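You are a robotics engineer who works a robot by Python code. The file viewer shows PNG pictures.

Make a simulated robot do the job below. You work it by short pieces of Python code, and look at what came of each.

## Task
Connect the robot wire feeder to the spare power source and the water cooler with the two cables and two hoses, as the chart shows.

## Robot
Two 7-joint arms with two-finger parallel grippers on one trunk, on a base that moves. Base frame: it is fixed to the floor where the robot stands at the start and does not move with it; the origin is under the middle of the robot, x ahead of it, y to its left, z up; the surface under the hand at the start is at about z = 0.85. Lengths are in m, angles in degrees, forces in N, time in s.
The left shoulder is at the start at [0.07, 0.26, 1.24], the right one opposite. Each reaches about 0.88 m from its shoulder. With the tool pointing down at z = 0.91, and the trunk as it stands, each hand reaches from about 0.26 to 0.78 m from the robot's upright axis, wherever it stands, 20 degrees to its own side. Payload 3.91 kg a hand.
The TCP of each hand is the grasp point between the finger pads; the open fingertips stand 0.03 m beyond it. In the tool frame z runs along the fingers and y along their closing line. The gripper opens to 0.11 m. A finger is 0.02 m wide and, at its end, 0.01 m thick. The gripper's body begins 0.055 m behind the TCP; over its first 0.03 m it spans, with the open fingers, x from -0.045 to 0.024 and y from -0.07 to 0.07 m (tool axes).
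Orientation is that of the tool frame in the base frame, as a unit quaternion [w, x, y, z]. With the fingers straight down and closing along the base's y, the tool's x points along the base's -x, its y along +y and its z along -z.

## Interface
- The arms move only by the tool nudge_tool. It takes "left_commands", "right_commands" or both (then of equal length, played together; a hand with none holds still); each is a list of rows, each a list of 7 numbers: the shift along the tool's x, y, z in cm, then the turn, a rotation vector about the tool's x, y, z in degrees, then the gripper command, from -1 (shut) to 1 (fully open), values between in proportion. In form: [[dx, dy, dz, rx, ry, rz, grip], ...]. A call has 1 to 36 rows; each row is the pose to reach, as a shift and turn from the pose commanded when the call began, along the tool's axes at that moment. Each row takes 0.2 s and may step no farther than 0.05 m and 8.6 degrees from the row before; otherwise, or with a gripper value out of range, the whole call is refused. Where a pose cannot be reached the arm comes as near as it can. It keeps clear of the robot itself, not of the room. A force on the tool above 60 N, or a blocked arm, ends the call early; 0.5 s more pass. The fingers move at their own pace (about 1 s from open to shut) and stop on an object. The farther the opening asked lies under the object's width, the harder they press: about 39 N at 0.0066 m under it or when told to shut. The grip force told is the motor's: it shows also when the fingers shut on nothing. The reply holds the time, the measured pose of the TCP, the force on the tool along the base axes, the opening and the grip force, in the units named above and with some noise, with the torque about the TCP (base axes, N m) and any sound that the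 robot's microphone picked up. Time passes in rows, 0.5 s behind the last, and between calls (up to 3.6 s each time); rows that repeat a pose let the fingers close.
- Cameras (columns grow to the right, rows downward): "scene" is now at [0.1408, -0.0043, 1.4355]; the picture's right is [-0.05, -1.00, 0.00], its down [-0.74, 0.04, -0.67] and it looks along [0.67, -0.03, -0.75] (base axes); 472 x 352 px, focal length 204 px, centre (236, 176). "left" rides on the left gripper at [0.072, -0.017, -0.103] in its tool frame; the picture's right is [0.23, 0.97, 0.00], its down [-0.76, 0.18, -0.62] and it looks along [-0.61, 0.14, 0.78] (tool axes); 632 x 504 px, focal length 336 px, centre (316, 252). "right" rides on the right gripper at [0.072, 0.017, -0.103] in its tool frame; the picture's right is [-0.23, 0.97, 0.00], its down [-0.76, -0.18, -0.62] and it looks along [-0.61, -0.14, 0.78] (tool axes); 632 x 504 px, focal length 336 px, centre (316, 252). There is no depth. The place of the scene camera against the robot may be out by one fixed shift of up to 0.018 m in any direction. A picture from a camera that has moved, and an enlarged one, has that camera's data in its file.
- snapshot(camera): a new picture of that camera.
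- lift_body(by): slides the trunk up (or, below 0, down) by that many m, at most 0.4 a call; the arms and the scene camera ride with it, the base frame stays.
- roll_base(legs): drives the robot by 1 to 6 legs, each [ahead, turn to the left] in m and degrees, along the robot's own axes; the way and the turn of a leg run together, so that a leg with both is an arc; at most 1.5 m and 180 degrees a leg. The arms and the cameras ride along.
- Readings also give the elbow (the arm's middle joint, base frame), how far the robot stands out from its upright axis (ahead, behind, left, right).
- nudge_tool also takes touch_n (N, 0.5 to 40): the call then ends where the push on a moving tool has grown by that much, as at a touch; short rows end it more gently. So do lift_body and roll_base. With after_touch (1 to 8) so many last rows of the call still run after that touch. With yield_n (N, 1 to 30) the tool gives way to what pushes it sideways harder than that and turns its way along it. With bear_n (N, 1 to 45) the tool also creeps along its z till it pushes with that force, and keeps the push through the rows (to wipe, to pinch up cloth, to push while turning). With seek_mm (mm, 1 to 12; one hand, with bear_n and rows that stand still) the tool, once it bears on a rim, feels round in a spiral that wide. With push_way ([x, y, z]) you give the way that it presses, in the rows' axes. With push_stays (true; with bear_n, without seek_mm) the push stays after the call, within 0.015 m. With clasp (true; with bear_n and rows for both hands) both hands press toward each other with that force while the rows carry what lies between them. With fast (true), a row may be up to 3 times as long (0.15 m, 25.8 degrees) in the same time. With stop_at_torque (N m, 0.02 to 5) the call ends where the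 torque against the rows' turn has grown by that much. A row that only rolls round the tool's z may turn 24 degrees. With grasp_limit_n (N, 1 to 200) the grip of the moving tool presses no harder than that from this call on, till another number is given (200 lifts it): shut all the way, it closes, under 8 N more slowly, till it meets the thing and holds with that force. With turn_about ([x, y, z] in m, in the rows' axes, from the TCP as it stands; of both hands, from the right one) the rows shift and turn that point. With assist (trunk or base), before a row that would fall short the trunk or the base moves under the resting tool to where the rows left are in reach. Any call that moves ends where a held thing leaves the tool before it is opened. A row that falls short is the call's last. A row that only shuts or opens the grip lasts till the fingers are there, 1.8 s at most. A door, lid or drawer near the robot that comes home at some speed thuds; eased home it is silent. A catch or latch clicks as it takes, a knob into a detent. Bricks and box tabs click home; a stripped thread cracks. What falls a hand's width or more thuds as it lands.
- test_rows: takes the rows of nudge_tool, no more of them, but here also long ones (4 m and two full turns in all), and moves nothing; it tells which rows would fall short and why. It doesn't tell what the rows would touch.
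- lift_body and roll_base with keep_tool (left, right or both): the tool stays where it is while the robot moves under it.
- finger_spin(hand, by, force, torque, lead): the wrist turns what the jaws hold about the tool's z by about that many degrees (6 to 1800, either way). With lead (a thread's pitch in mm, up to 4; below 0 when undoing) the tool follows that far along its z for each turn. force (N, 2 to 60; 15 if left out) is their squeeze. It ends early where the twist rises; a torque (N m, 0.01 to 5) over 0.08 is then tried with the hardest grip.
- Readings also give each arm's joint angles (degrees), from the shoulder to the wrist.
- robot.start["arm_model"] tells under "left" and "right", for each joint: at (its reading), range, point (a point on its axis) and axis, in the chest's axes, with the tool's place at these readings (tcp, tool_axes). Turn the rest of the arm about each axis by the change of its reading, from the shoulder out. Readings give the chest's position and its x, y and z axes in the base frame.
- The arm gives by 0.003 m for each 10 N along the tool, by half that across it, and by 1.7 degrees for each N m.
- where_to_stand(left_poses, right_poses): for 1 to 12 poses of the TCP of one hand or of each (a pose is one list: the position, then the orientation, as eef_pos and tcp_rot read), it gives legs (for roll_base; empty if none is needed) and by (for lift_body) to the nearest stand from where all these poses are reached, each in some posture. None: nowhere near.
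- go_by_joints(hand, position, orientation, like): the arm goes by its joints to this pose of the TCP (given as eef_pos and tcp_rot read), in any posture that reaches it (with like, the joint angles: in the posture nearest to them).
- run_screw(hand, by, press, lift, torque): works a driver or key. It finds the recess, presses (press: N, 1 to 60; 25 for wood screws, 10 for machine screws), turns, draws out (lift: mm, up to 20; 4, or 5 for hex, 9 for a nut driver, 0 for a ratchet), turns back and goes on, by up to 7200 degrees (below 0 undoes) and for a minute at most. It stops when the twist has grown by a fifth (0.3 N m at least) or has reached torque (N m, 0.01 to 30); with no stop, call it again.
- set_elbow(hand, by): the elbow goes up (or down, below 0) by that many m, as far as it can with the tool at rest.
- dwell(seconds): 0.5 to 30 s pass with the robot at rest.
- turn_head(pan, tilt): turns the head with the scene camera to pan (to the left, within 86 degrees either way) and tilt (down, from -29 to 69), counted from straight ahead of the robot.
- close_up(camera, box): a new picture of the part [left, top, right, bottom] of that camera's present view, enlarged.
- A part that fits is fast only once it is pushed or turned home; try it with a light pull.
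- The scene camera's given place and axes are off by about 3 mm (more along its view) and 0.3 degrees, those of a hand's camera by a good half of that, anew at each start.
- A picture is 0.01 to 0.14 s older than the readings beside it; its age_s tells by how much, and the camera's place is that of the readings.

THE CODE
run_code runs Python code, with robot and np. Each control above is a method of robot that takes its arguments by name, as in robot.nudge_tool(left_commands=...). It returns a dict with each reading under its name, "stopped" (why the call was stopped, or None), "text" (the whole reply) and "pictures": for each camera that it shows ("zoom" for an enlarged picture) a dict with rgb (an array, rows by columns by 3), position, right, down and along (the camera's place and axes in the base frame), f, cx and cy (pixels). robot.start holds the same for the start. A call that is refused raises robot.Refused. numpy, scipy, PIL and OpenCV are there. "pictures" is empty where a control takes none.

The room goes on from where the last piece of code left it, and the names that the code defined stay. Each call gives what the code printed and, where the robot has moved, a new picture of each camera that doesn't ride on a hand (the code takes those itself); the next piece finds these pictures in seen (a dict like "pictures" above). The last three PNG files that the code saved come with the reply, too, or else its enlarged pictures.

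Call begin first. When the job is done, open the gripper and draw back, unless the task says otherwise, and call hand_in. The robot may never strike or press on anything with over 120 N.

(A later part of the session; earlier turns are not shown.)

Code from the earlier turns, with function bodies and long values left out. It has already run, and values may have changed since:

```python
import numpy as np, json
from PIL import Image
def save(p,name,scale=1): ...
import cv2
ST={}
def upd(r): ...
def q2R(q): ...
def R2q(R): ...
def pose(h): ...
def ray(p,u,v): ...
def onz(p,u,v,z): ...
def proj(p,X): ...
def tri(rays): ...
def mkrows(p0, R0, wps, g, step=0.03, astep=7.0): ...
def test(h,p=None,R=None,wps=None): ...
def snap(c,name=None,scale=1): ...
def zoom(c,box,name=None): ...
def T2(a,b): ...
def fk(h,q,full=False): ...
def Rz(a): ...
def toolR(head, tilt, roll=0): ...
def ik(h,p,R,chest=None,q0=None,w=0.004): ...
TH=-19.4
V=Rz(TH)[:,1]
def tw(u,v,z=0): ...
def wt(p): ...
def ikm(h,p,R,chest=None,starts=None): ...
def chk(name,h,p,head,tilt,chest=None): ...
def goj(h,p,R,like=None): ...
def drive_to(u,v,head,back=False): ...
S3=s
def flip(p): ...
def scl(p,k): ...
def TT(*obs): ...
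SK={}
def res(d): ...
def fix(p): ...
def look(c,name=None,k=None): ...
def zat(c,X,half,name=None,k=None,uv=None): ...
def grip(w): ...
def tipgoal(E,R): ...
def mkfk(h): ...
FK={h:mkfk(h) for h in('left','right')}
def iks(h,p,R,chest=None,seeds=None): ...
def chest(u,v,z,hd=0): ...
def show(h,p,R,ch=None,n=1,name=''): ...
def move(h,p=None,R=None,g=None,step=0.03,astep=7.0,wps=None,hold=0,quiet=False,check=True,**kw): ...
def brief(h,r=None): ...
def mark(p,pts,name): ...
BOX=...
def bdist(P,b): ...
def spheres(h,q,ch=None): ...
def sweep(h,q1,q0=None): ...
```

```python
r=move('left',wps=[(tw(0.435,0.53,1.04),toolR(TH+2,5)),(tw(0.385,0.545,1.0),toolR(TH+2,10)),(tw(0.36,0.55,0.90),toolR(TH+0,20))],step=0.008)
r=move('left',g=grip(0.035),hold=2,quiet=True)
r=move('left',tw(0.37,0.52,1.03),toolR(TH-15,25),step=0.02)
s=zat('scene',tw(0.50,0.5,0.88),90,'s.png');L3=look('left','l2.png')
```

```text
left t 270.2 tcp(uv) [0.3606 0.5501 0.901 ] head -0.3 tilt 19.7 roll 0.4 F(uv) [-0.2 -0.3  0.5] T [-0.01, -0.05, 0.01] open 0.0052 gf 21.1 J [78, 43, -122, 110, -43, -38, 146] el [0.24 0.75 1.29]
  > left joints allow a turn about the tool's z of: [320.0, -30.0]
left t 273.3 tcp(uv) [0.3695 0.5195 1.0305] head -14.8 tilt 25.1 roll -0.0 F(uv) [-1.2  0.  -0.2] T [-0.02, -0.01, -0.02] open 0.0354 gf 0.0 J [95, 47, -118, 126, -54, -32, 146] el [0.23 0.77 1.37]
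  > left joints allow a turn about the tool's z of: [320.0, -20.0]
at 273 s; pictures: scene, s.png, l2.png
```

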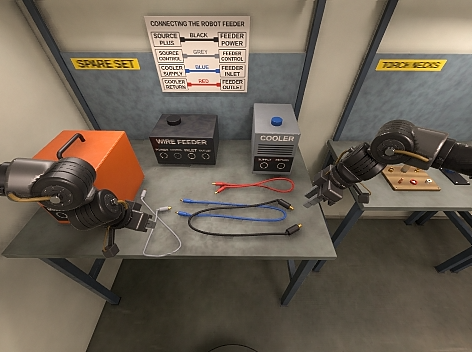

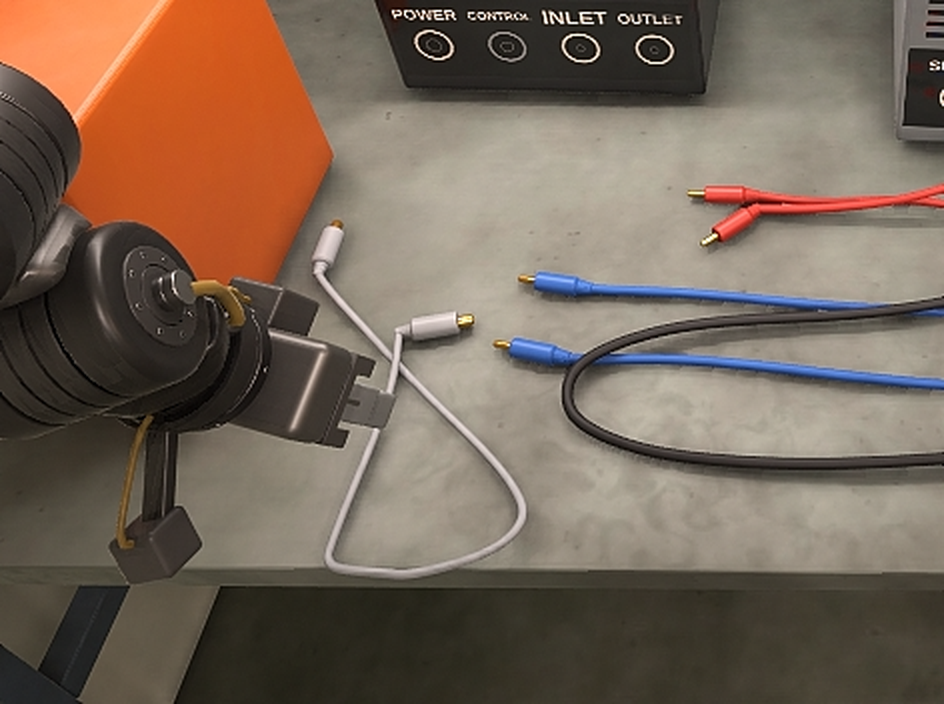

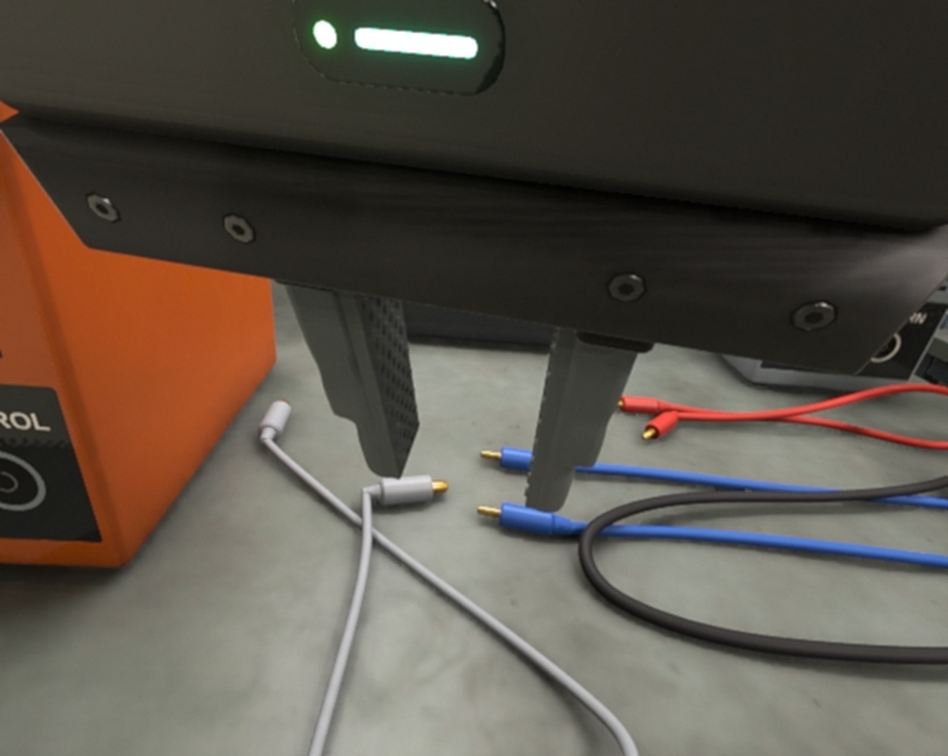

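```python
r=move('right',tw(0.38,0.15,1.08),toolR(TH+85,60))
p,R=pose('left')
zz=zat('right',p-R[:,2]*0.08,130,None)
im=zz['rgb'].copy()
for x in np.arange(-0.10,0.121,0.02):
    a=proj(zz,p+R@np.array([x,0,0.04]));b=proj(zz,p+R@np.array([x,0,-0.24])); cv2.line(im,tuple(int(t) for t in a),tuple(int(t) for t in b),(0,255,0) if abs(x)>1e-6 else (255,0,0),1)
for z in np.arange(-0.24,0.041,0.02):
    a=proj(zz,p+R@np.array([-0.10,0,z]));b=proj(zz,p+R@np.array([0.12,0,z])); cv2.line(im,tuple(int(t) for t in a),tuple(int(t) for t in b),(0,255,0) if abs(z)>1e-6 else (255,0,0),1)
Image.fromarray(im).save('z1.png')
```

```text
right t 275.6 tcp(uv) [0.3831 0.1505 1.0804] head 84.9 tilt 59.8 roll -0.1 F(uv) [-0.7 -0.2  0.7] T [0.02, 0.01, 0.03] open 0.0305 gf 0.1 J [69, 48, -88, 110, -28, 10, 63] el [ 0.22 -0.27  1.26]
  > right joints allow a turn about the tool's z of: [110.0, -240.0]
at 276 s; pictures: scene, z1.png
```

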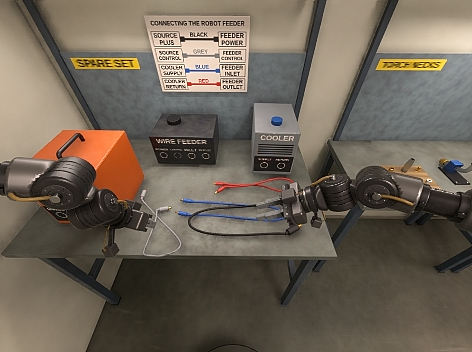

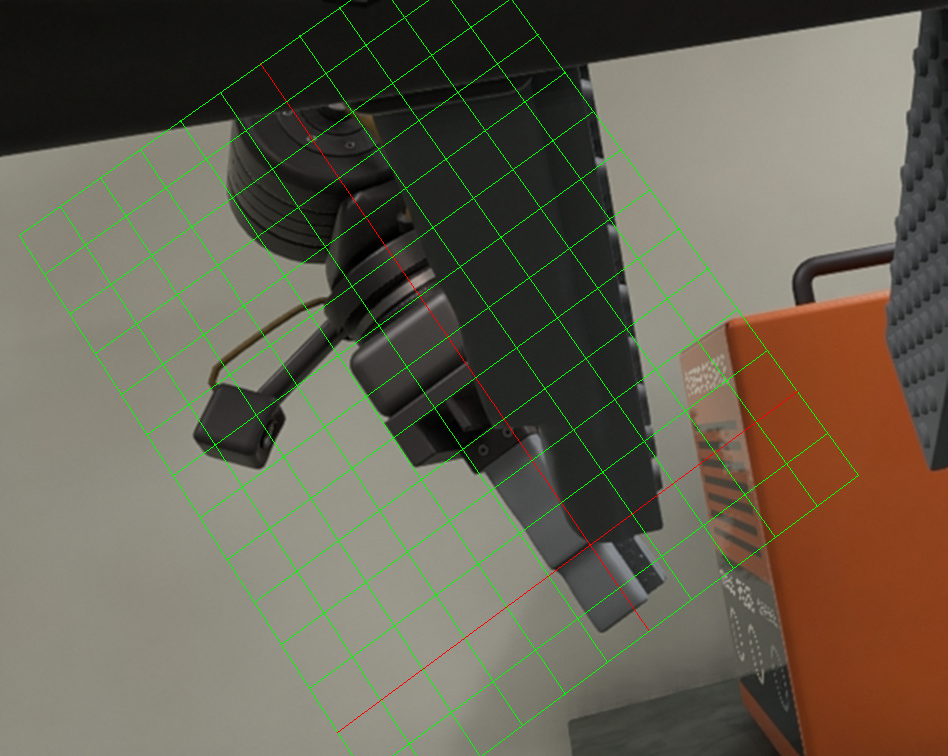

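```python
r=move('right',tw(0.33,0.17,1.08),toolR(TH+76,64),g=1,hold=3,quiet=True)
p,R=pose('left')
zz=zat('right',p-R[:,2]*0.08,130,None)
im=zz['rgb'].copy()
for x in np.arange(-0.10,0.121,0.02):
    a=proj(zz,p+R@np.array([x,0,0.04]));b=proj(zz,p+R@np.array([x,0,-0.24])); cv2.line(im,tuple(int(t) for t in a),tuple(int(t) for t in b),(0,255,0) if abs(x)>1e-6 else (255,0,0),1)
for z in np.arange(-0.24,0.041,0.02):
    a=proj(zz,p+R@np.array([-0.10,0,z]));b=proj(zz,p+R@np.array([0.12,0,z])); cv2.line(im,tuple(int(t) for t in a),tuple(int(t) for t in b),(0,255,0) if abs(z)>1e-6 else (255,0,0),1)
Image.fromarray(im).save('z1.png')
```

```text
at 277 s; pictures: scene, z1.png
```

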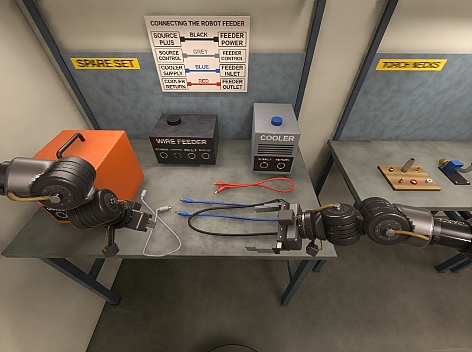

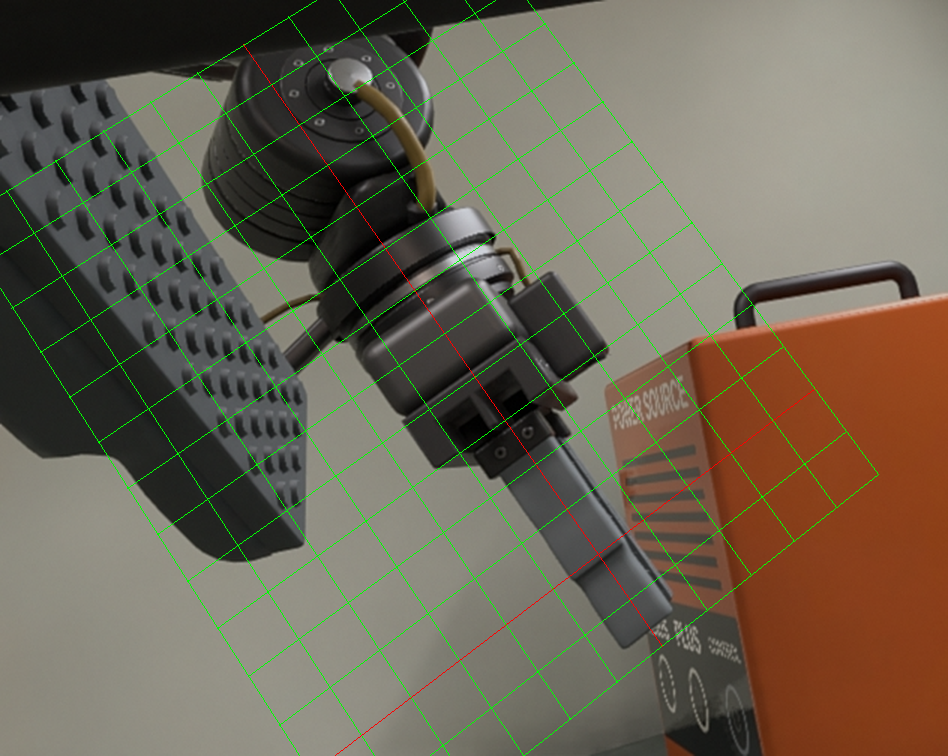

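```python
S3f=fix(S3) if 'S3f' not in globals() else S3f
S3s=dict(S3f)
print('src top FR',wt(TT((zz,693,345),(S3f,174/2.5,568/2.5))[0]),TT((zz,693,345),(S3f,174/2.5,568/2.5))[1])
for n,uv in(('FR',(272,667)),('BR',(341,514)),('FL',(97,663))): print(n,wt(onz(S3f,uv[0]/2.5,uv[1]/2.5,0.856)))
print('FR L3',wt(onz(L3,122,567,0.856)),'BR',wt(onz(L3,275,360,0.856)))
for z in (1.0,1.03,1.06): print('feeder top FL',wt(onz(S3f,352/2.5,406/2.5,z)),'cooler top FL',wt(onz(S3f,644/2.5,406/2.5,z+0.06)))
for n,uv in(('tip',(474,320)),('front',(457,322)),('rear',(412,328)),('swivel',(397,331)),('ltip',(339,219)),('lrear',(322,262))): print(n,wt(onz(s,*uv,0.861)))
for n,uv in(('tip',(448,487)),('front',(432,488)),('rear',(382,491)),('swivel',(365,492))): print(n,wt(onz(L3,*uv,0.861)))
```

```text
src top FR [0.4675 0.6817 1.1126] [0.1 0.1]
FR [0.4638 0.689  0.856 ]
BR [0.7301 0.6864 0.856 ]
FL [0.4667 0.9393 0.856 ]
FR L3 [0.4714 0.694  0.856 ] BR [0.7422 0.6907 0.856 ]
feeder top FL [0.8565 0.6623 1.    ] cooler top FL [0.7933 0.1596 1.06  ]
feeder top FL [0.8225 0.6408 1.03  ] cooler top FL [0.759 0.164 1.09 ]
feeder top FL [0.7884 0.6193 1.06  ] cooler top FL [0.7246 0.1685 1.12  ]
tip [0.5432 0.511  0.861 ]
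front [0.5412 0.5241 0.861 ]
rear [0.5351 0.5584 0.861 ]
swivel [0.5321 0.5695 0.861 ]
ltip [0.6496 0.6533 0.861 ]
lrear [0.6016 0.6522 0.861 ]
tip [0.5459 0.5131 0.861 ]
front [0.5441 0.5244 0.861 ]
rear [0.5386 0.5588 0.861 ]
swivel [0.5368 0.5702 0.861 ]
at 277 s; pictures: none, as the robot has not moved
```

```python
BOX.update({'source':((0.465,0.74),(0.683,0.945),(0.85,1.115)),'handle':((0.52,0.68),(0.80,0.83),(1.1,1.16)),'feeder':((0.812,1.03),(0.345,0.65),(0.85,1.04)),'cooler':((0.755,1.03),(-0.02,0.165),(0.85,1.095))})
def spheres(h,q,ch=None):
    if ch is None: cp,cR=np.array(ST['chest position']),np.array(ST['chest axes']).T
    else: cp,cR=np.array(ch[:3]),Rz(ch[3])
    a,b,P,A=FK[h](np.atleast_2d(q))
    S=[];rad=[]
    for t in(0.5,1): S.append(P[:,1]*(1-t)+P[:,3]*t);rad.append(0.065)
    for t in(0.33,0.66,1): S.append(P[:,3]*(1-t)+P[:,4]*t);rad.append(0.058)
    S.append(P[:,5]);rad.append(0.055);S.append(P[:,6]);rad.append(0.045)
    for l,rr in(((0,0,0.015),0.012),((-0.03,0,-0.08),0.022),((0,0.05,-0.085),0.035),((0,-0.05,-0.085),0.035),((0.084,0.02*(1 if h=='right' else -1),-0.115),0.024)):
        S.append(a+b@np.array(l));rad.append(rr)
    S=np.stack(S,1)@cR.T+cp
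    return S@Rz(TH),np.array(rad)
SN=['upper','elbow','fore1','fore2','w5','w6','w7','tip','block','bodyL','bodyR','cam']
def clear(h,q=None,ch=None,lim=0.06):
    S,rad=spheres(h,np.array(ST[h+'_joint angles']) if q is None else q,ch); o={}
    for k,b in BOX.items():
        d=(bdist(S,b)-rad).min(0); d[7]=9
        if d.min()<lim: o[k]=(SN[int(d.argmin())],round(float(d.min()),3))
    return o
_brief=brief
def brief(h,r=None):
    if r is not None:
        r=dict(r); r['text']='\n'.join(l for l in r['text'].split('\n') if 'joints allow a turn' not in l and not l.startswith('stopped in') and not(('left' if h=='right' else 'right')+'_mean') in l)
    _brief(h,r); c=clear(h)
    if c: print('  clear',c)
def show(h,p,R,ch=None,n=1,name=''):
    s=iks(h,p,R,ch)
    if not s: print(name,h,'none')
    for m,q,el in s[:n]: print(name,h,'m%.0f'%m,np.round(q),'el',np.round(wt(el),2),clear(h,q,ch))
r=move('right',tw(0.40,0.0,1.08),toolR(TH+60,45),quiet=True)
Rl=toolR(TH-81,0,0)
show('left',tw(0.541,0.541,0.885),Rl,n=3)
r=move('left',tw(0.53,0.53,1.0),Rl,g=grip(0.04))
```

```text
left m22 [ 55.  11. -14.  26. -62. -70. -22.] el [0.28 0.58 1.17] {'source': ('w5', 0.022)}
 left m22 [  76.   10. -123.   31.  -58.   21.   39.] el [0.32 0.55 1.25] {'source': ('cam', 0.038)}
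 left m22 [ 52.  10.  -7.  31. -58. -77. -28.] el [0.27 0.57 1.15] {'source': ('w5', 0.024)}
left t 282.3 tcp(uv) [0.5299 0.5299 0.999 ] head -81.3 tilt -0.1 roll -0.1 F(uv) [-0.4 -0.8 -0.8] T [-0.01, 0.02, 0.01] open 0.0403 gf 0.2 J [95, 18, -131, 62, -56, 22, 57] el [0.32 0.6  1.37]
  clear {'source': ('cam', 0.049)}
at 282 s; pictures: scene
```

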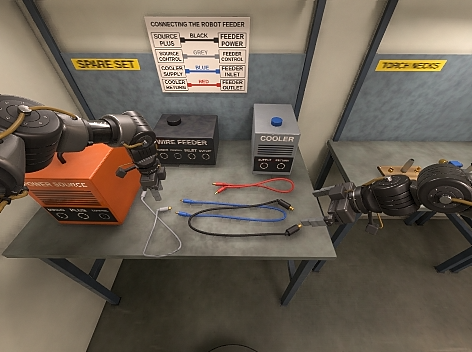

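```python
r=move('left',tw(0.541,0.541,0.92),Rl,step=0.015)
L3=look('left','l.png')
```

```text
left t 284.0 tcp(uv) [0.5407 0.5388 0.9203] head -80.8 tilt 0.1 roll 0.1 F(uv) [-0.9  0.2  0. ] T [0.0, -0.01, -0.01] open 0.0403 gf 0.1 J [83, 14, -126, 44, -56, 21, 47] el [0.32 0.58 1.29]
  clear {'source': ('cam', 0.039)}
at 284 s; pictures: scene, l.png
```

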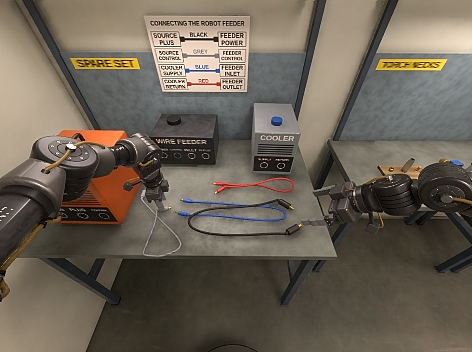

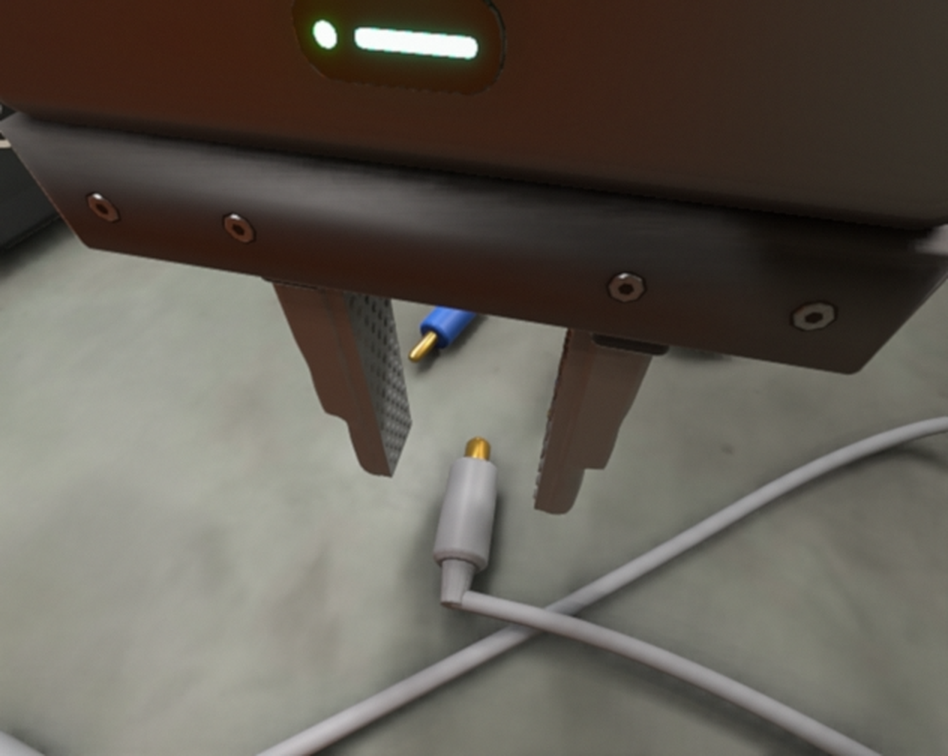

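```python
print([wt(onz(L3,*uv,0.861)) for uv in((479,441),(461,556),(451,598))])
r=move('left',tw(0.541,0.541,0.8825),Rl,step=0.008,touch_n=4)
r=move('left',g=-1,grasp_limit_n=20,hold=2)
sw=np.array([0.537,0.568])
wps=[(tw(0.541,0.541,0.892),Rl)]+[(tw(sw[0]+0.028*np.cos(np.radians(a)),sw[1]-0.004+0.028*np.sin(np.radians(a)),0.892),toolR(TH+a,0)) for a in(-60,-40,-20,0)]
wps+=[(tw(0.565,0.564,0.8828),toolR(TH,0))]
r=move('left',wps=wps,step=0.005,astep=5)
L3=look('left','l.png')
```

```text
[array([0.549 , 0.5156, 0.861 ]), array([0.5383, 0.5577, 0.861 ]), array([0.536 , 0.5706, 0.861 ])]
left t 286.0 tcp(uv) [0.5425 0.5422 0.8827] head -80.8 tilt 0.1 roll 0.1 F(uv) [-0.5 -0.8  0.8] T [0.02, -0.01, -0.04] open 0.0403 gf 0.0 J [76, 10, -127, 31, -55, 24, 42] el [0.32 0.55 1.25]
  clear {'source': ('cam', 0.036)}
left t 288.0 tcp(uv) [0.5424 0.542  0.883 ] head -80.8 tilt 0.1 roll 0.1 F(uv) [-0.1 -0.6  0.6] T [0.02, 0.02, 0.02] open 0.0167 gf 17.7 J [76, 10, -127, 31, -55, 24, 42] el [0.32 0.55 1.25]
  > left_mean force: [-0.04, -0.09, -0.03]
  clear {'source': ('cam', 0.037)}
Traceback (most recent call last):
  File "code69", line 8, in <module>
    r=move('left',wps=wps,step=0.005,astep=5)
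  File "code25", line 15, in move
    if 'every row is in reach' not in t: raise Exception(t)
                                         ^^^^^^^^^^^^^^^^^^
Exception: left hand would fall short: row 20, 21 (row 20: joint 3 at its end (1 is at the shoulder); short by 0.005 m and 0.0 degrees; another posture of the arm reaches the last pose; with assist the robot looks for a place from which the rows are in reach)
at 288 s; pictures: scene
```

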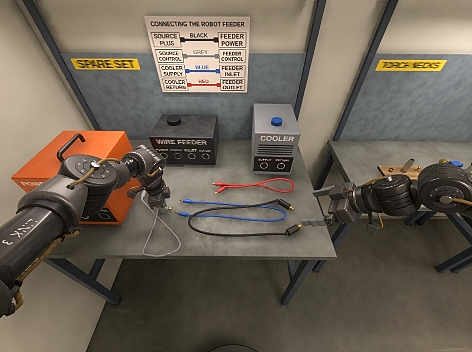

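```python
r=upd(robot.lift_body(by=-0.06,keep_tool='both')); brief('left',r); print(ST['chest position'])
r=move('left',wps=wps,step=0.005,astep=5)
L3=look('left','l.png')
```

```text
left t 289.6 tcp(uv) [0.5423 0.5419 0.883 ] head -80.8 tilt 0.1 roll 0.1 F(uv) [-0.6 -0.6  1. ] T [-0.05, -0.04, 0.01] open 0.0167 gf 17.6 J [84, 16, -122, 45, -60, 19, 45] el [0.32 0.59 1.24]
  clear {'source': ('cam', 0.037)}
[-0.0238, 0.2715, 1.2982]
left t 294.3 tcp(uv) [0.5656 0.5643 0.882 ] head -0.3 tilt 0.0 roll 0.0 F(uv) [-1.5 -0.3  1.5] T [0.0, -0.02, 0.01] open 0.0167 gf 17.4 J [79, 6, -129, 17, -64, 34, 112] el [0.32 0.53 1.21]
  clear {'source': ('bodyL', 0.034)}
at 294 s; pictures: scene, l.png
```

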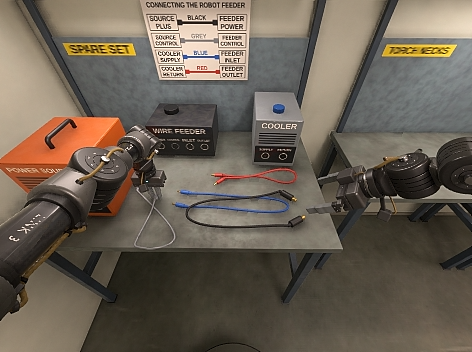

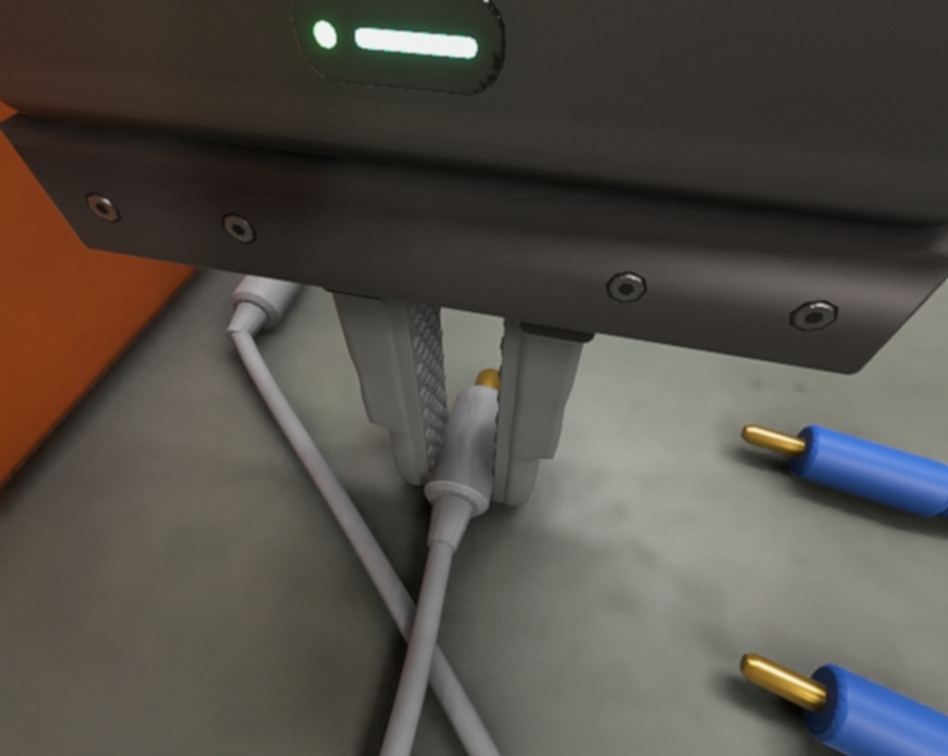

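```python
r=move('left',g=grip(0.034),hold=1,quiet=True)
TILT=32
Rg=toolR(TH,TILT)
r=move('left',tipgoal(tw(0.555,0.564,0.885),Rg),Rg,step=0.01,astep=5)
L3=look('left','l.png'); Z=zat('left',tw(0.565,0.564,0.859),60,'z1.png')
```

```text
left t 297.4 tcp(uv) [0.5396 0.563  0.9119] head 0.2 tilt 31.6 roll 0.3 F(uv) [-0.4 -0.1  0.2] T [-0.02, -0.01, -0.01] open 0.0334 gf 0.1 J [82, 39, -109, 87, -42, -27, 131] el [0.26 0.73 1.24]
  clear {'source': ('bodyL', 0.035)}
at 297 s; pictures: scene, l.png, z1.png
```

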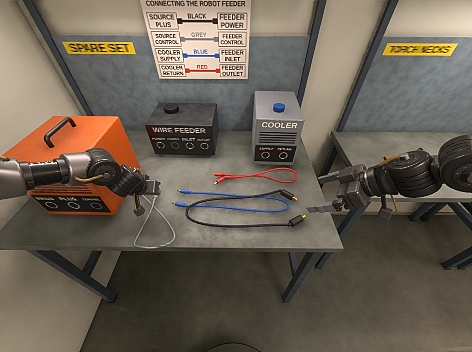

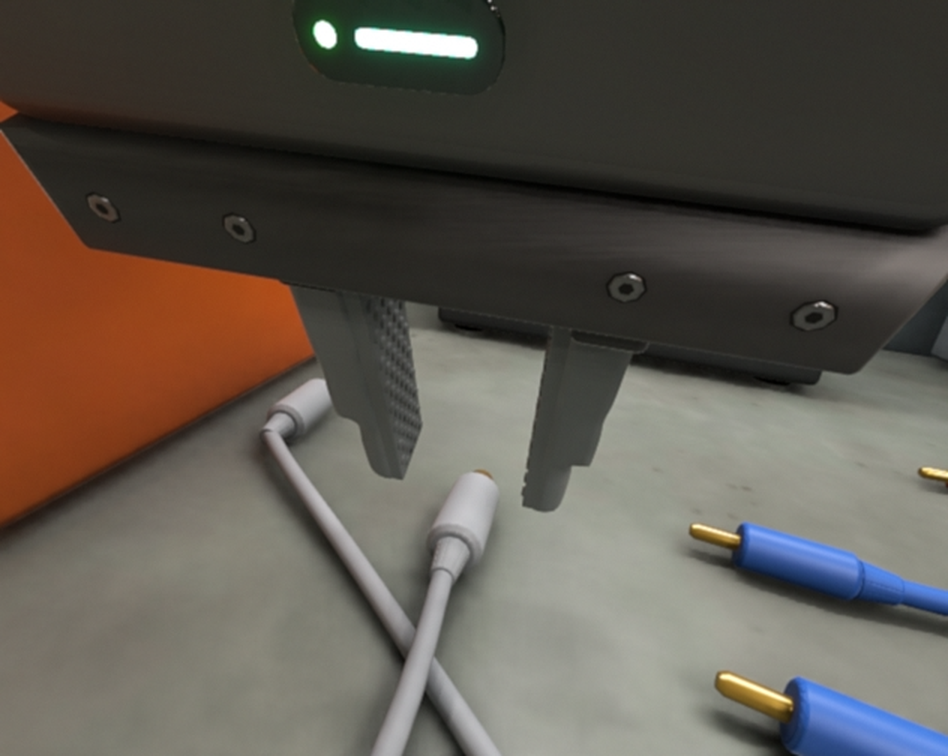

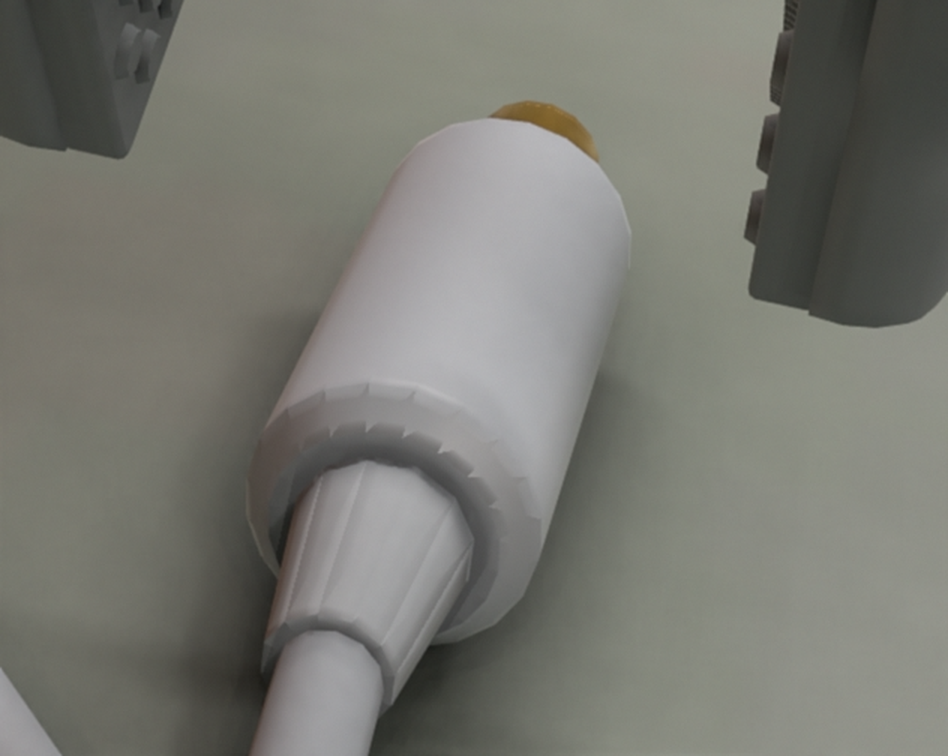

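```python
a=onz(Z,392,515,0.859);b=onz(Z,507,235,0.859); d=wt(b-a); print(wt(a),wt(b),np.linalg.norm(d),np.degrees(np.arctan2(d[1],d[0])),'dia',298*((a-Z['position'])@Z['along'])/Z['f'])
def slant_grasp_pose(rear,head,sE=0.016,tilt=None,clr=0.001):
    tilt=TILT if tilt is None else tilt
    R=toolR(TH+head,tilt); E=np.array(rear)+Rz(TH+head)[:,0]*sE; E[2]=0.85+clr+0.01*np.sin(np.radians(tilt))
    return tipgoal(E,R),R
pg,Rg=slant_grasp_pose(a,np.degrees(np.arctan2(d[1],d[0])))
r=move('left',pg+[0,0,0.012],Rg,step=0.008,quiet=True)
r=move('left',pg,Rg,step=0.003,touch_n=3)
r=move('left',g=-1,grasp_limit_n=200,hold=2)
Z=zat('left',tw(0.565,0.564,0.859),70,'z1.png')
```

```text
[0.5503 0.5657 0.859 ] [0.5816 0.5649 0.859 ] 0.03128769480974759 -1.4610783595135466 dia 0.01763592928758037
left t 299.7 tcp(uv) [0.5487 0.5658 0.8824] head -1.5 tilt 32.1 roll 0.1 F(uv) [-0.1 -0.1  0.2] T [0.03, -0.01, -0.01] open 0.0334 gf 0.1 J [79, 38, -110, 82, -36, -26, 125] el [0.26 0.72 1.22]
  clear {'source': ('bodyL', 0.032)}
left t 300.8 tcp(uv) [0.5488 0.5657 0.8822] head -1.5 tilt 32.1 roll 0.1 F(uv) [-0.2 -0.5 -0.9] T [0.03, -0.01, -0.01] open 0.0165 gf 39.2 J [79, 38, -110, 82, -36, -26, 125] el [0.26 0.72 1.22]
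  > left_mean force: [0.06, 0.18, 0.03]
  clear {'source': ('bodyL', 0.033)}
at 301 s; pictures: scene, z1.png
```

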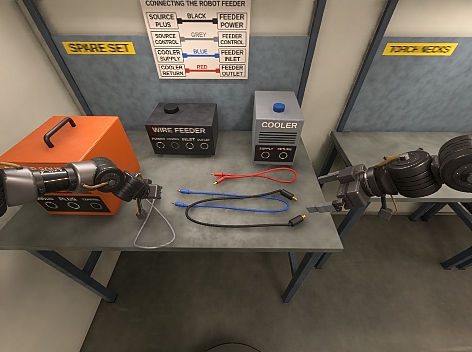

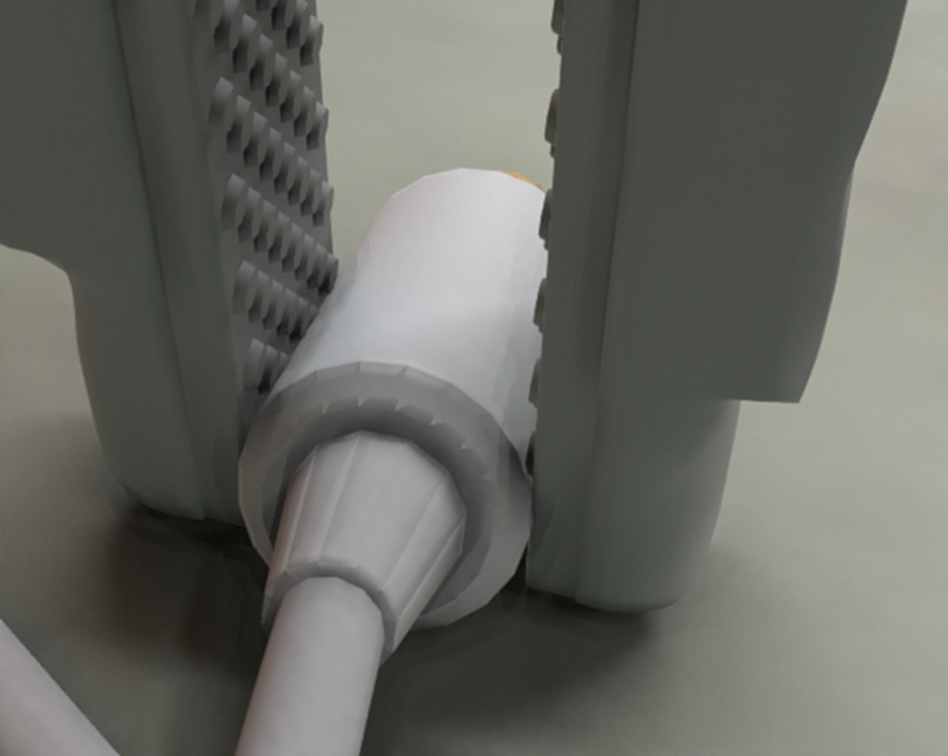

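```python
p,R=pose('left')
a=onz(Z,386,495,0.859); print('rear in tool',R.T@(a-p))
PL={}
def setplug(h,rear,L):
    p,R=pose(h); y=R[:,1]; ax=np.cross(y,[0,0,1.]);ax/=np.linalg.norm(ax)
    loc=R.T@(rear-p); loc[1]=0; al=R.T@ax
    PL[h]=dict(rear=loc,ax=al,tip=loc+al*L)
def tip(h):
    p,R=pose(h); return p+R@PL[h]['tip']
def tcp_for_tip(h,X,R): return np.array(X)-R@PL[h]['tip']
setplug('left',a,0.047); print(PL, wt(tip('left')))
R0=toolR(TH,TILT)
show('left',tcp_for_tip('left',tw(0.44,0.75,0.915),R0),R0,n=2)
r=move('left',wps=[(tcp_for_tip('left',tw(0.58,0.565,0.92),R0),R0),(tcp_for_tip('left',tw(0.43,0.58,0.93),R0),R0),(tcp_for_tip('left',tw(0.42,0.68,0.93),R0),R0)],step=0.012)
A1=look('left','l.png')
```

```text
rear in tool [0.0126 0.0009 0.0195]
{'left': {'rear': array([0.0126, 0.    , 0.0195]), 'ax': array([-0.8472,  0.    ,  0.5312]), 'tip': array([-0.0272,  0.    ,  0.0445])}} [0.5955 0.5645 0.859 ]
 left m38 [ 45.  75. -62. 106. -46. -26. 105.] el [0.05 0.87 1.22] {}
 left m38 [ 44.  75. -60. 106. -46. -26. 105.] el [0.05 0.87 1.22] {}
left t 307.2 tcp(uv) [0.3731 0.6793 0.9516] head 0.0 tilt 32.2 roll -0.3 F(uv) [ 0.4 -0.4 -0.1] T [-0.05, -0.01, 0.02] open 0.0164 gf 38.9 J [88, 72, -114, 120, -41, -34, 124] el [0.1  0.86 1.27]
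at 308 s; pictures: scene, l.png
```

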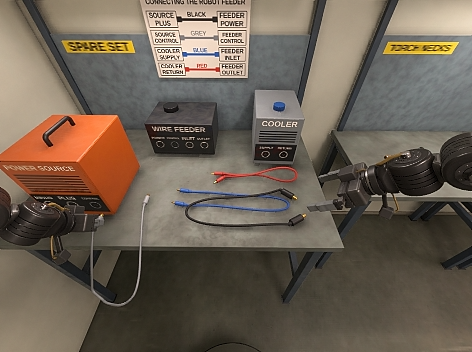

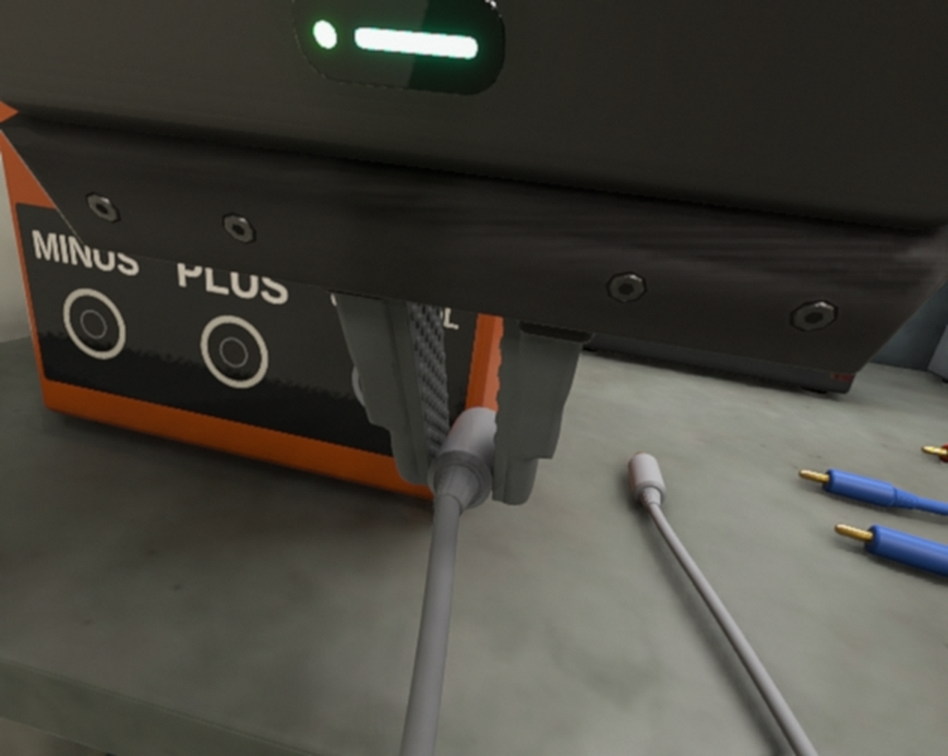

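```python
from scipy import ndimage as ndi
def ring(p,X,nh=0,half=0.028,res=0.0002,dbg=None):
    # find centre of the bright ring near X on a panel with normal heading nh; returns pixel
    lat=Rz(TH+nh)[:,1]; up=np.array([0,0,1.])
    for it in range(2):
        g=np.arange(-half,half,res); A,B=np.meshgrid(g,g)
        P=X+A[...,None]*(-lat)+B[...,None]*(-up); d=P-p['position']; z=d@p['along']
        u=p['cx']+p['f']*(d@p['right'])/z-0.5; v=p['cy']+p['f']*(d@p['down'])/z-0.5
        im=cv2.remap(cv2.cvtColor(p['rgb'],cv2.COLOR_RGB2GRAY),u.astype('f4'),v.astype('f4'),cv2.INTER_LINEAR).astype('f4')
        rid=cv2.GaussianBlur(im,(0,0),0.0006/res)-cv2.GaussianBlur(im,(0,0),0.002/res)
        rid=np.clip(rid,None,np.percentile(rid,97))
        best=None
        for rr in np.arange(0.012,0.021,0.0004):
            n=int(rr/res)+8; yy,xx=np.mgrid[-n:n+1,-n:n+1]; k=np.exp(-((np.hypot(xx,yy)*res-rr)/0.0005)**2).astype('f4');k/=k.sum()
            c=cv2.filter2D(rid,-1,k,borderType=cv2.BORDER_CONSTANT); i=np.unravel_index(c.argmax(),c.shape)
            if best is None or c[i]>best[0]: best=(c[i],rr,i)
        sc,rr,i=best; X=X+g[i[1]]*(-lat)+g[i[0]]*(-up)
    if dbg is not None:
        o=cv2.cvtColor(im.astype('u1'),cv2.COLOR_GRAY2RGB); cv2.circle(o,(int(i[1]),int(i[0])),int(rr/res),(255,0,0),1); cv2.drawMarker(o,(int(i[1]),int(i[0])),(0,255,0),cv2.MARKER_CROSS,8,1); dbg.append(o)
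    return proj(p,X),rr,sc,X
SK['SCTRL']=tw(0.468,0.745,0.915);SK['PLUS']=tw(0.468,0.815,0.915);SK['MINUS']=tw(0.468,0.885,0.915)
print(wt(TT((A1,234,352),(S3f,160/2.5,646/2.5))[0]),wt(TT((A1,94,323),(S3f,101/2.5,645/2.5))[0]))
OB={}
def observe(h,names,nh=0,half=55,dbg=None):
    for n in names:
        z=zat(h,SK[n],half,None,1); uv,rr,sc,X=ring(z,SK[n],nh,dbg=dbg); OB.setdefault(n,[]).append((z,uv)); print(n,wt(X),'r %.4f sc %.1f'%(rr,sc))
def solve(n,idx=None):
    o=OB[n] if idx is None else [OB[n][i] for i in idx]
    X,e=TT(*[(z,uv[0],uv[1]) for z,uv in o]); SK[n]=X; print(n,wt(X),e); return X
def savedbg(d,name='z1.png'):
    rows=[np.hstack(d[i:i+4]+[np.zeros_like(d[0])]*(4-len(d[i:i+4]))) for i in range(0,len(d),4)]; Image.fromarray(np.vstack(rows)).save(name)
```

```text
[0.4668 0.8133 0.9159] [0.467  0.892  0.9169]
at 308 s; pictures: none, as the robot has not moved
```

```python
SK['SCTRL']=tw(0.467,0.735,0.916);SK['PLUS']=tw(0.467,0.813,0.916);SK['MINUS']=tw(0.467,0.892,0.916)
dbg=[]
observe('left',['PLUS','MINUS'],dbg=dbg)
r=move('left',tcp_for_tip('left',tw(0.43,0.635,0.93),R0),R0,step=0.015,quiet=True)
observe('left',['SCTRL','PLUS','MINUS'],dbg=dbg)
r=move('left',tcp_for_tip('left',tw(0.43,0.80,0.93),R0),R0,step=0.015)
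observe('left',['SCTRL','MINUS'],dbg=dbg)
r=move('left',tcp_for_tip('left',tw(0.43,0.76,0.975),R0),R0,step=0.015)
observe('left',['SCTRL','PLUS','MINUS'],dbg=dbg)
savedbg(dbg)
for n in('SCTRL','PLUS','MINUS'): solve(n)
A2=look('left','l.png')
```

```text
PLUS [0.467  0.813  0.9156] r 0.0164 sc 64.7
MINUS [0.467  0.8918 0.9162] r 0.0164 sc 57.1
SCTRL [0.467  0.7334 0.9138] r 0.0168 sc 36.2
PLUS [0.467  0.8126 0.9146] r 0.0164 sc 72.7
MINUS [0.467  0.8902 0.9152] r 0.0160 sc 23.3
left t 312.1 tcp(uv) [0.3835 0.8007 0.9541] head 0.0 tilt 31.8 roll 0.1 F(uv) [ 0.2  0.2 -0.3] T [-0.02, -0.04, 0.03] open 0.0164 gf 39.2 J [86, 81, -110, 104, -36, -16, 105] el [0.04 0.88 1.28]
SCTRL [0.467  0.7338 0.9156] r 0.0168 sc 52.7
MINUS [0.467  0.8926 0.917 ] r 0.0164 sc 61.3
left t 313.9 tcp(uv) [0.384  0.7605 0.9979] head 0.0 tilt 32.4 roll 0.1 F(uv) [ 0.1 -0.5  0. ] T [-0.04, -0.02, -0.02] open 0.0164 gf 38.7 J [91, 81, -106, 112, -47, -21, 114] el [0.05 0.88 1.28]
SCTRL [0.467  0.734  0.9138] r 0.0168 sc 34.1
PLUS [0.467  0.8148 0.9148] r 0.0164 sc 44.7
MINUS [0.467  0.894  0.9158] r 0.0164 sc 67.5
SCTRL [0.4673 0.7337 0.9142] [0.6 1.1 0.6]
PLUS [0.4698 0.8154 0.9136] [0.8 0.3 0.6]
MINUS [0.4702 0.8952 0.9145] [0.4 0.9 1.1 1.1]
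at 314 s; pictures: scene, z1.png, l.png
```

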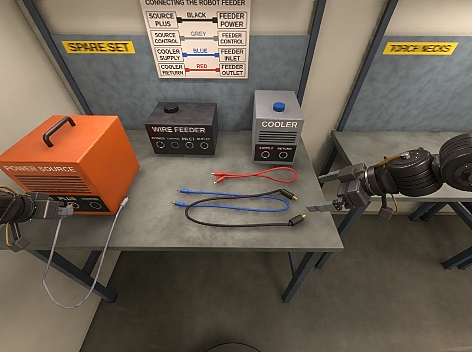

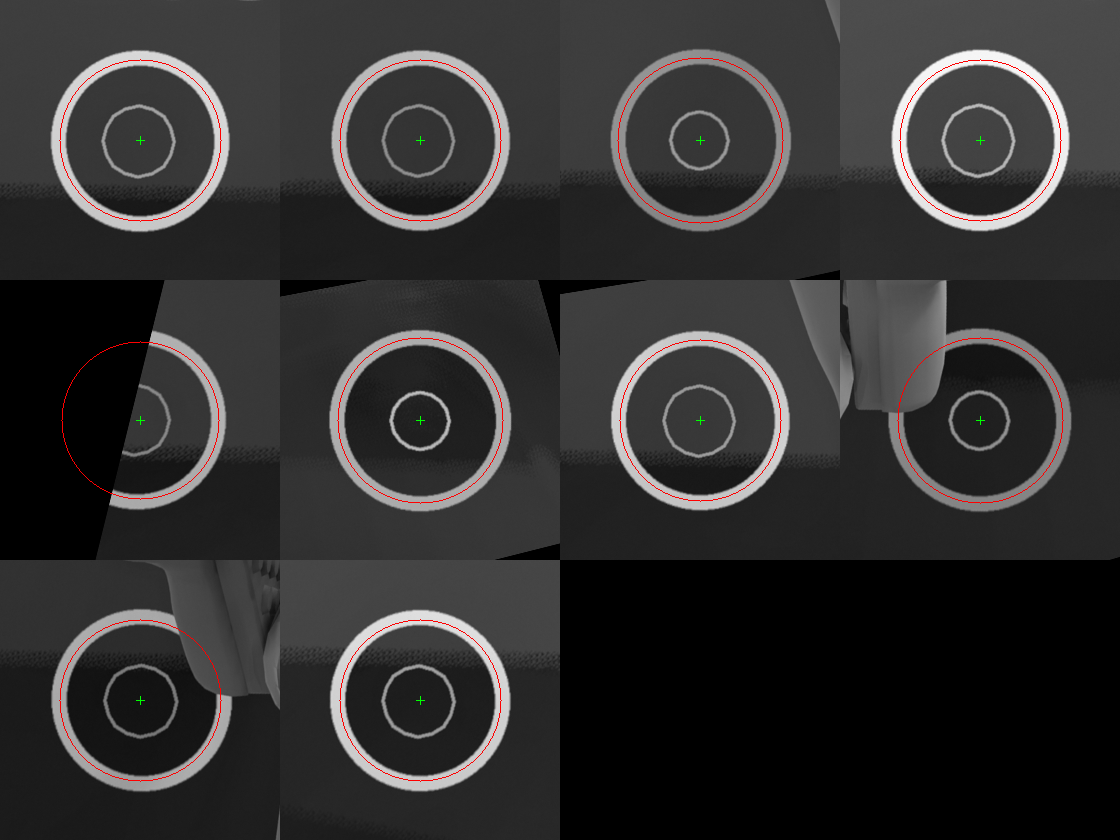

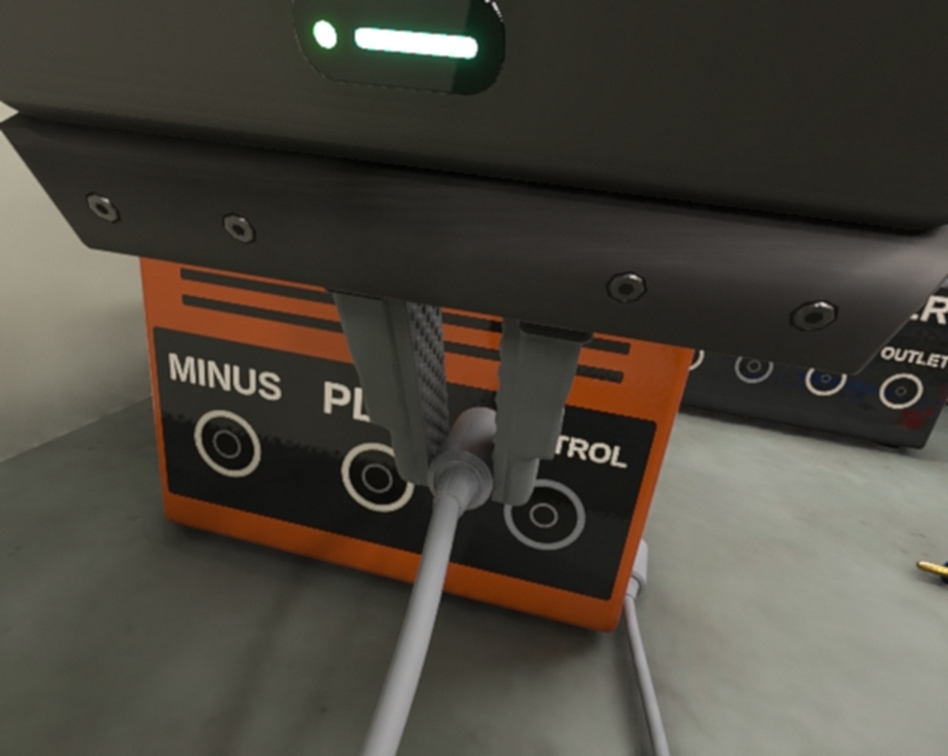

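```python
NH={'SCTRL':-0.7,'PLUS':-0.7}
Rs=toolR(TH-0.7,TILT); nS=Rz(TH-0.7)[:,0]
tgt=tw(0.468,0.7330,0.9142)
r=move('left',wps=[(tcp_for_tip('left',tgt-nS*0.03,Rs),Rs),(tcp_for_tip('left',tgt-nS*0.008,Rs),Rs)],step=0.01,touch_n=3,hold=2)
print(wt(tip('left')))
r=move('right',tw(0.39,0.32,0.98),toolR(TH+84,42))
Zr=zat('right',tgt-nS*0.025,53,'z1.png'); Zl=zat('left',tgt,70,'z2.png')
```

```text
left t 318.1 tcp(uv) [0.4129 0.7321 0.9382] head -0.4 tilt 31.7 roll -0.3 F(uv) [ 0.6  0.7 -0.1] T [-0.04, 0.0, -0.01] open 0.0164 gf 38.8 J [83, 72, -109, 106, -36, -24, 113] el [0.1  0.86 1.27]
  > left_mean force: [0.06, 0.37, -0.22]
  clear {'source': ('block', 0.047)}
[0.4594 0.7316 0.9147]
right t 321.1 tcp(uv) [0.3906 0.3216 0.9791] head 83.8 tilt 41.7 roll -0.5 F(uv) [ 0.4  0.  -0.5] T [-0.01, -0.01, 0.01] open 0.1098 gf 0.1 J [76, 16, -93, 97, -43, -9, 79] el [ 0.32 -0.08  1.2 ]
at 321 s; pictures: scene, z1.png, z2.png
```

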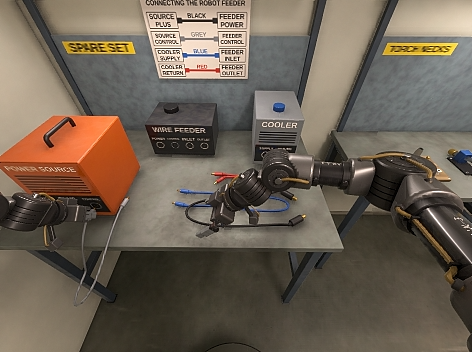

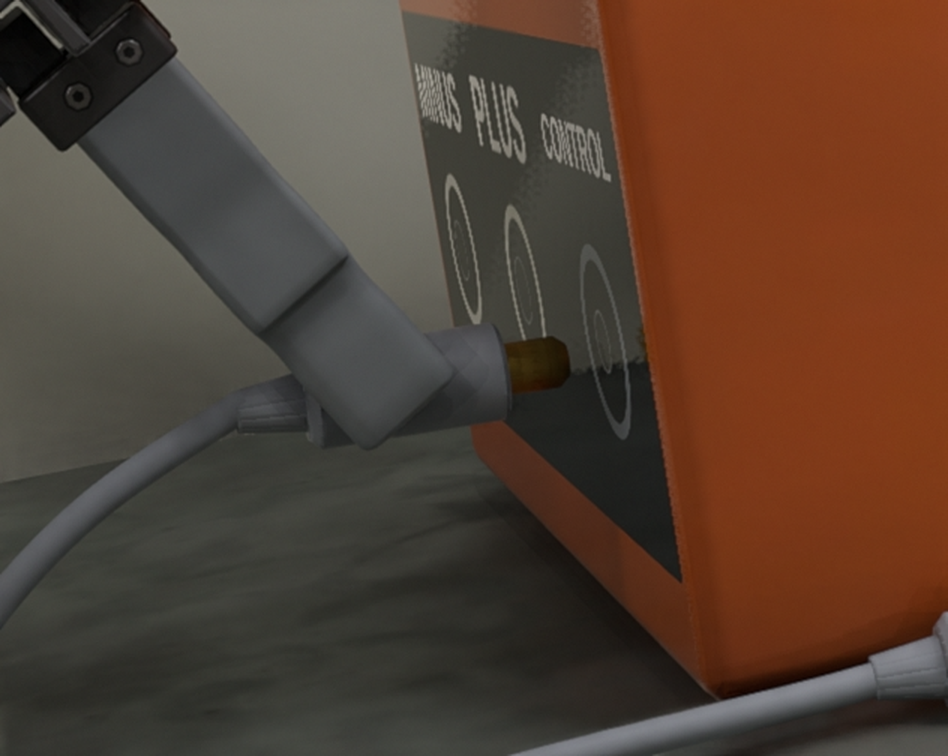

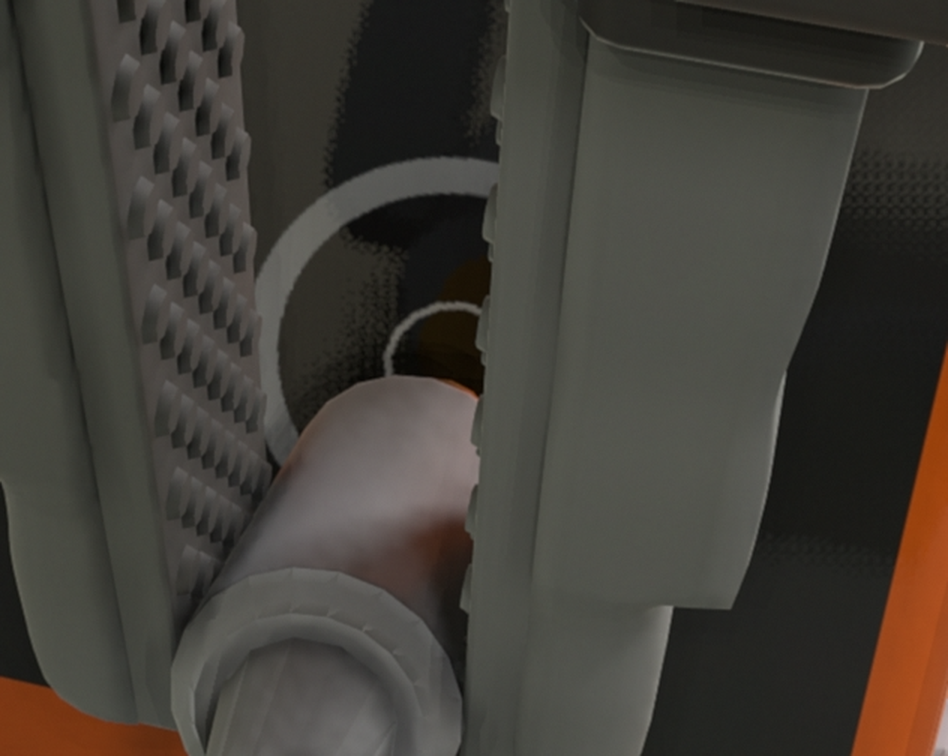

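```python
def onv(p,u,v,val):
    o,d=ray(p,u,v); return o+d*(val-o@V)/(d@V)
for n,uv in(('tip',(568,360)),('front',(503,369)),('rear',(312,399)),('swivel',(240,410)),('socket',(604,342))): print(n,wt(onv(Zr,*uv,0.732 if n!='socket' else 0.733)))
print(wt(tip('left')))
```

```text
tip [0.4598 0.732  0.9148]
front [0.4477 0.732  0.9155]
rear [0.413  0.732  0.9167]
swivel [0.4003 0.732  0.9172]
socket [0.4671 0.733  0.9167]
[0.4597 0.7312 0.9149]
at 321 s; pictures: none, as the robot has not moved
```

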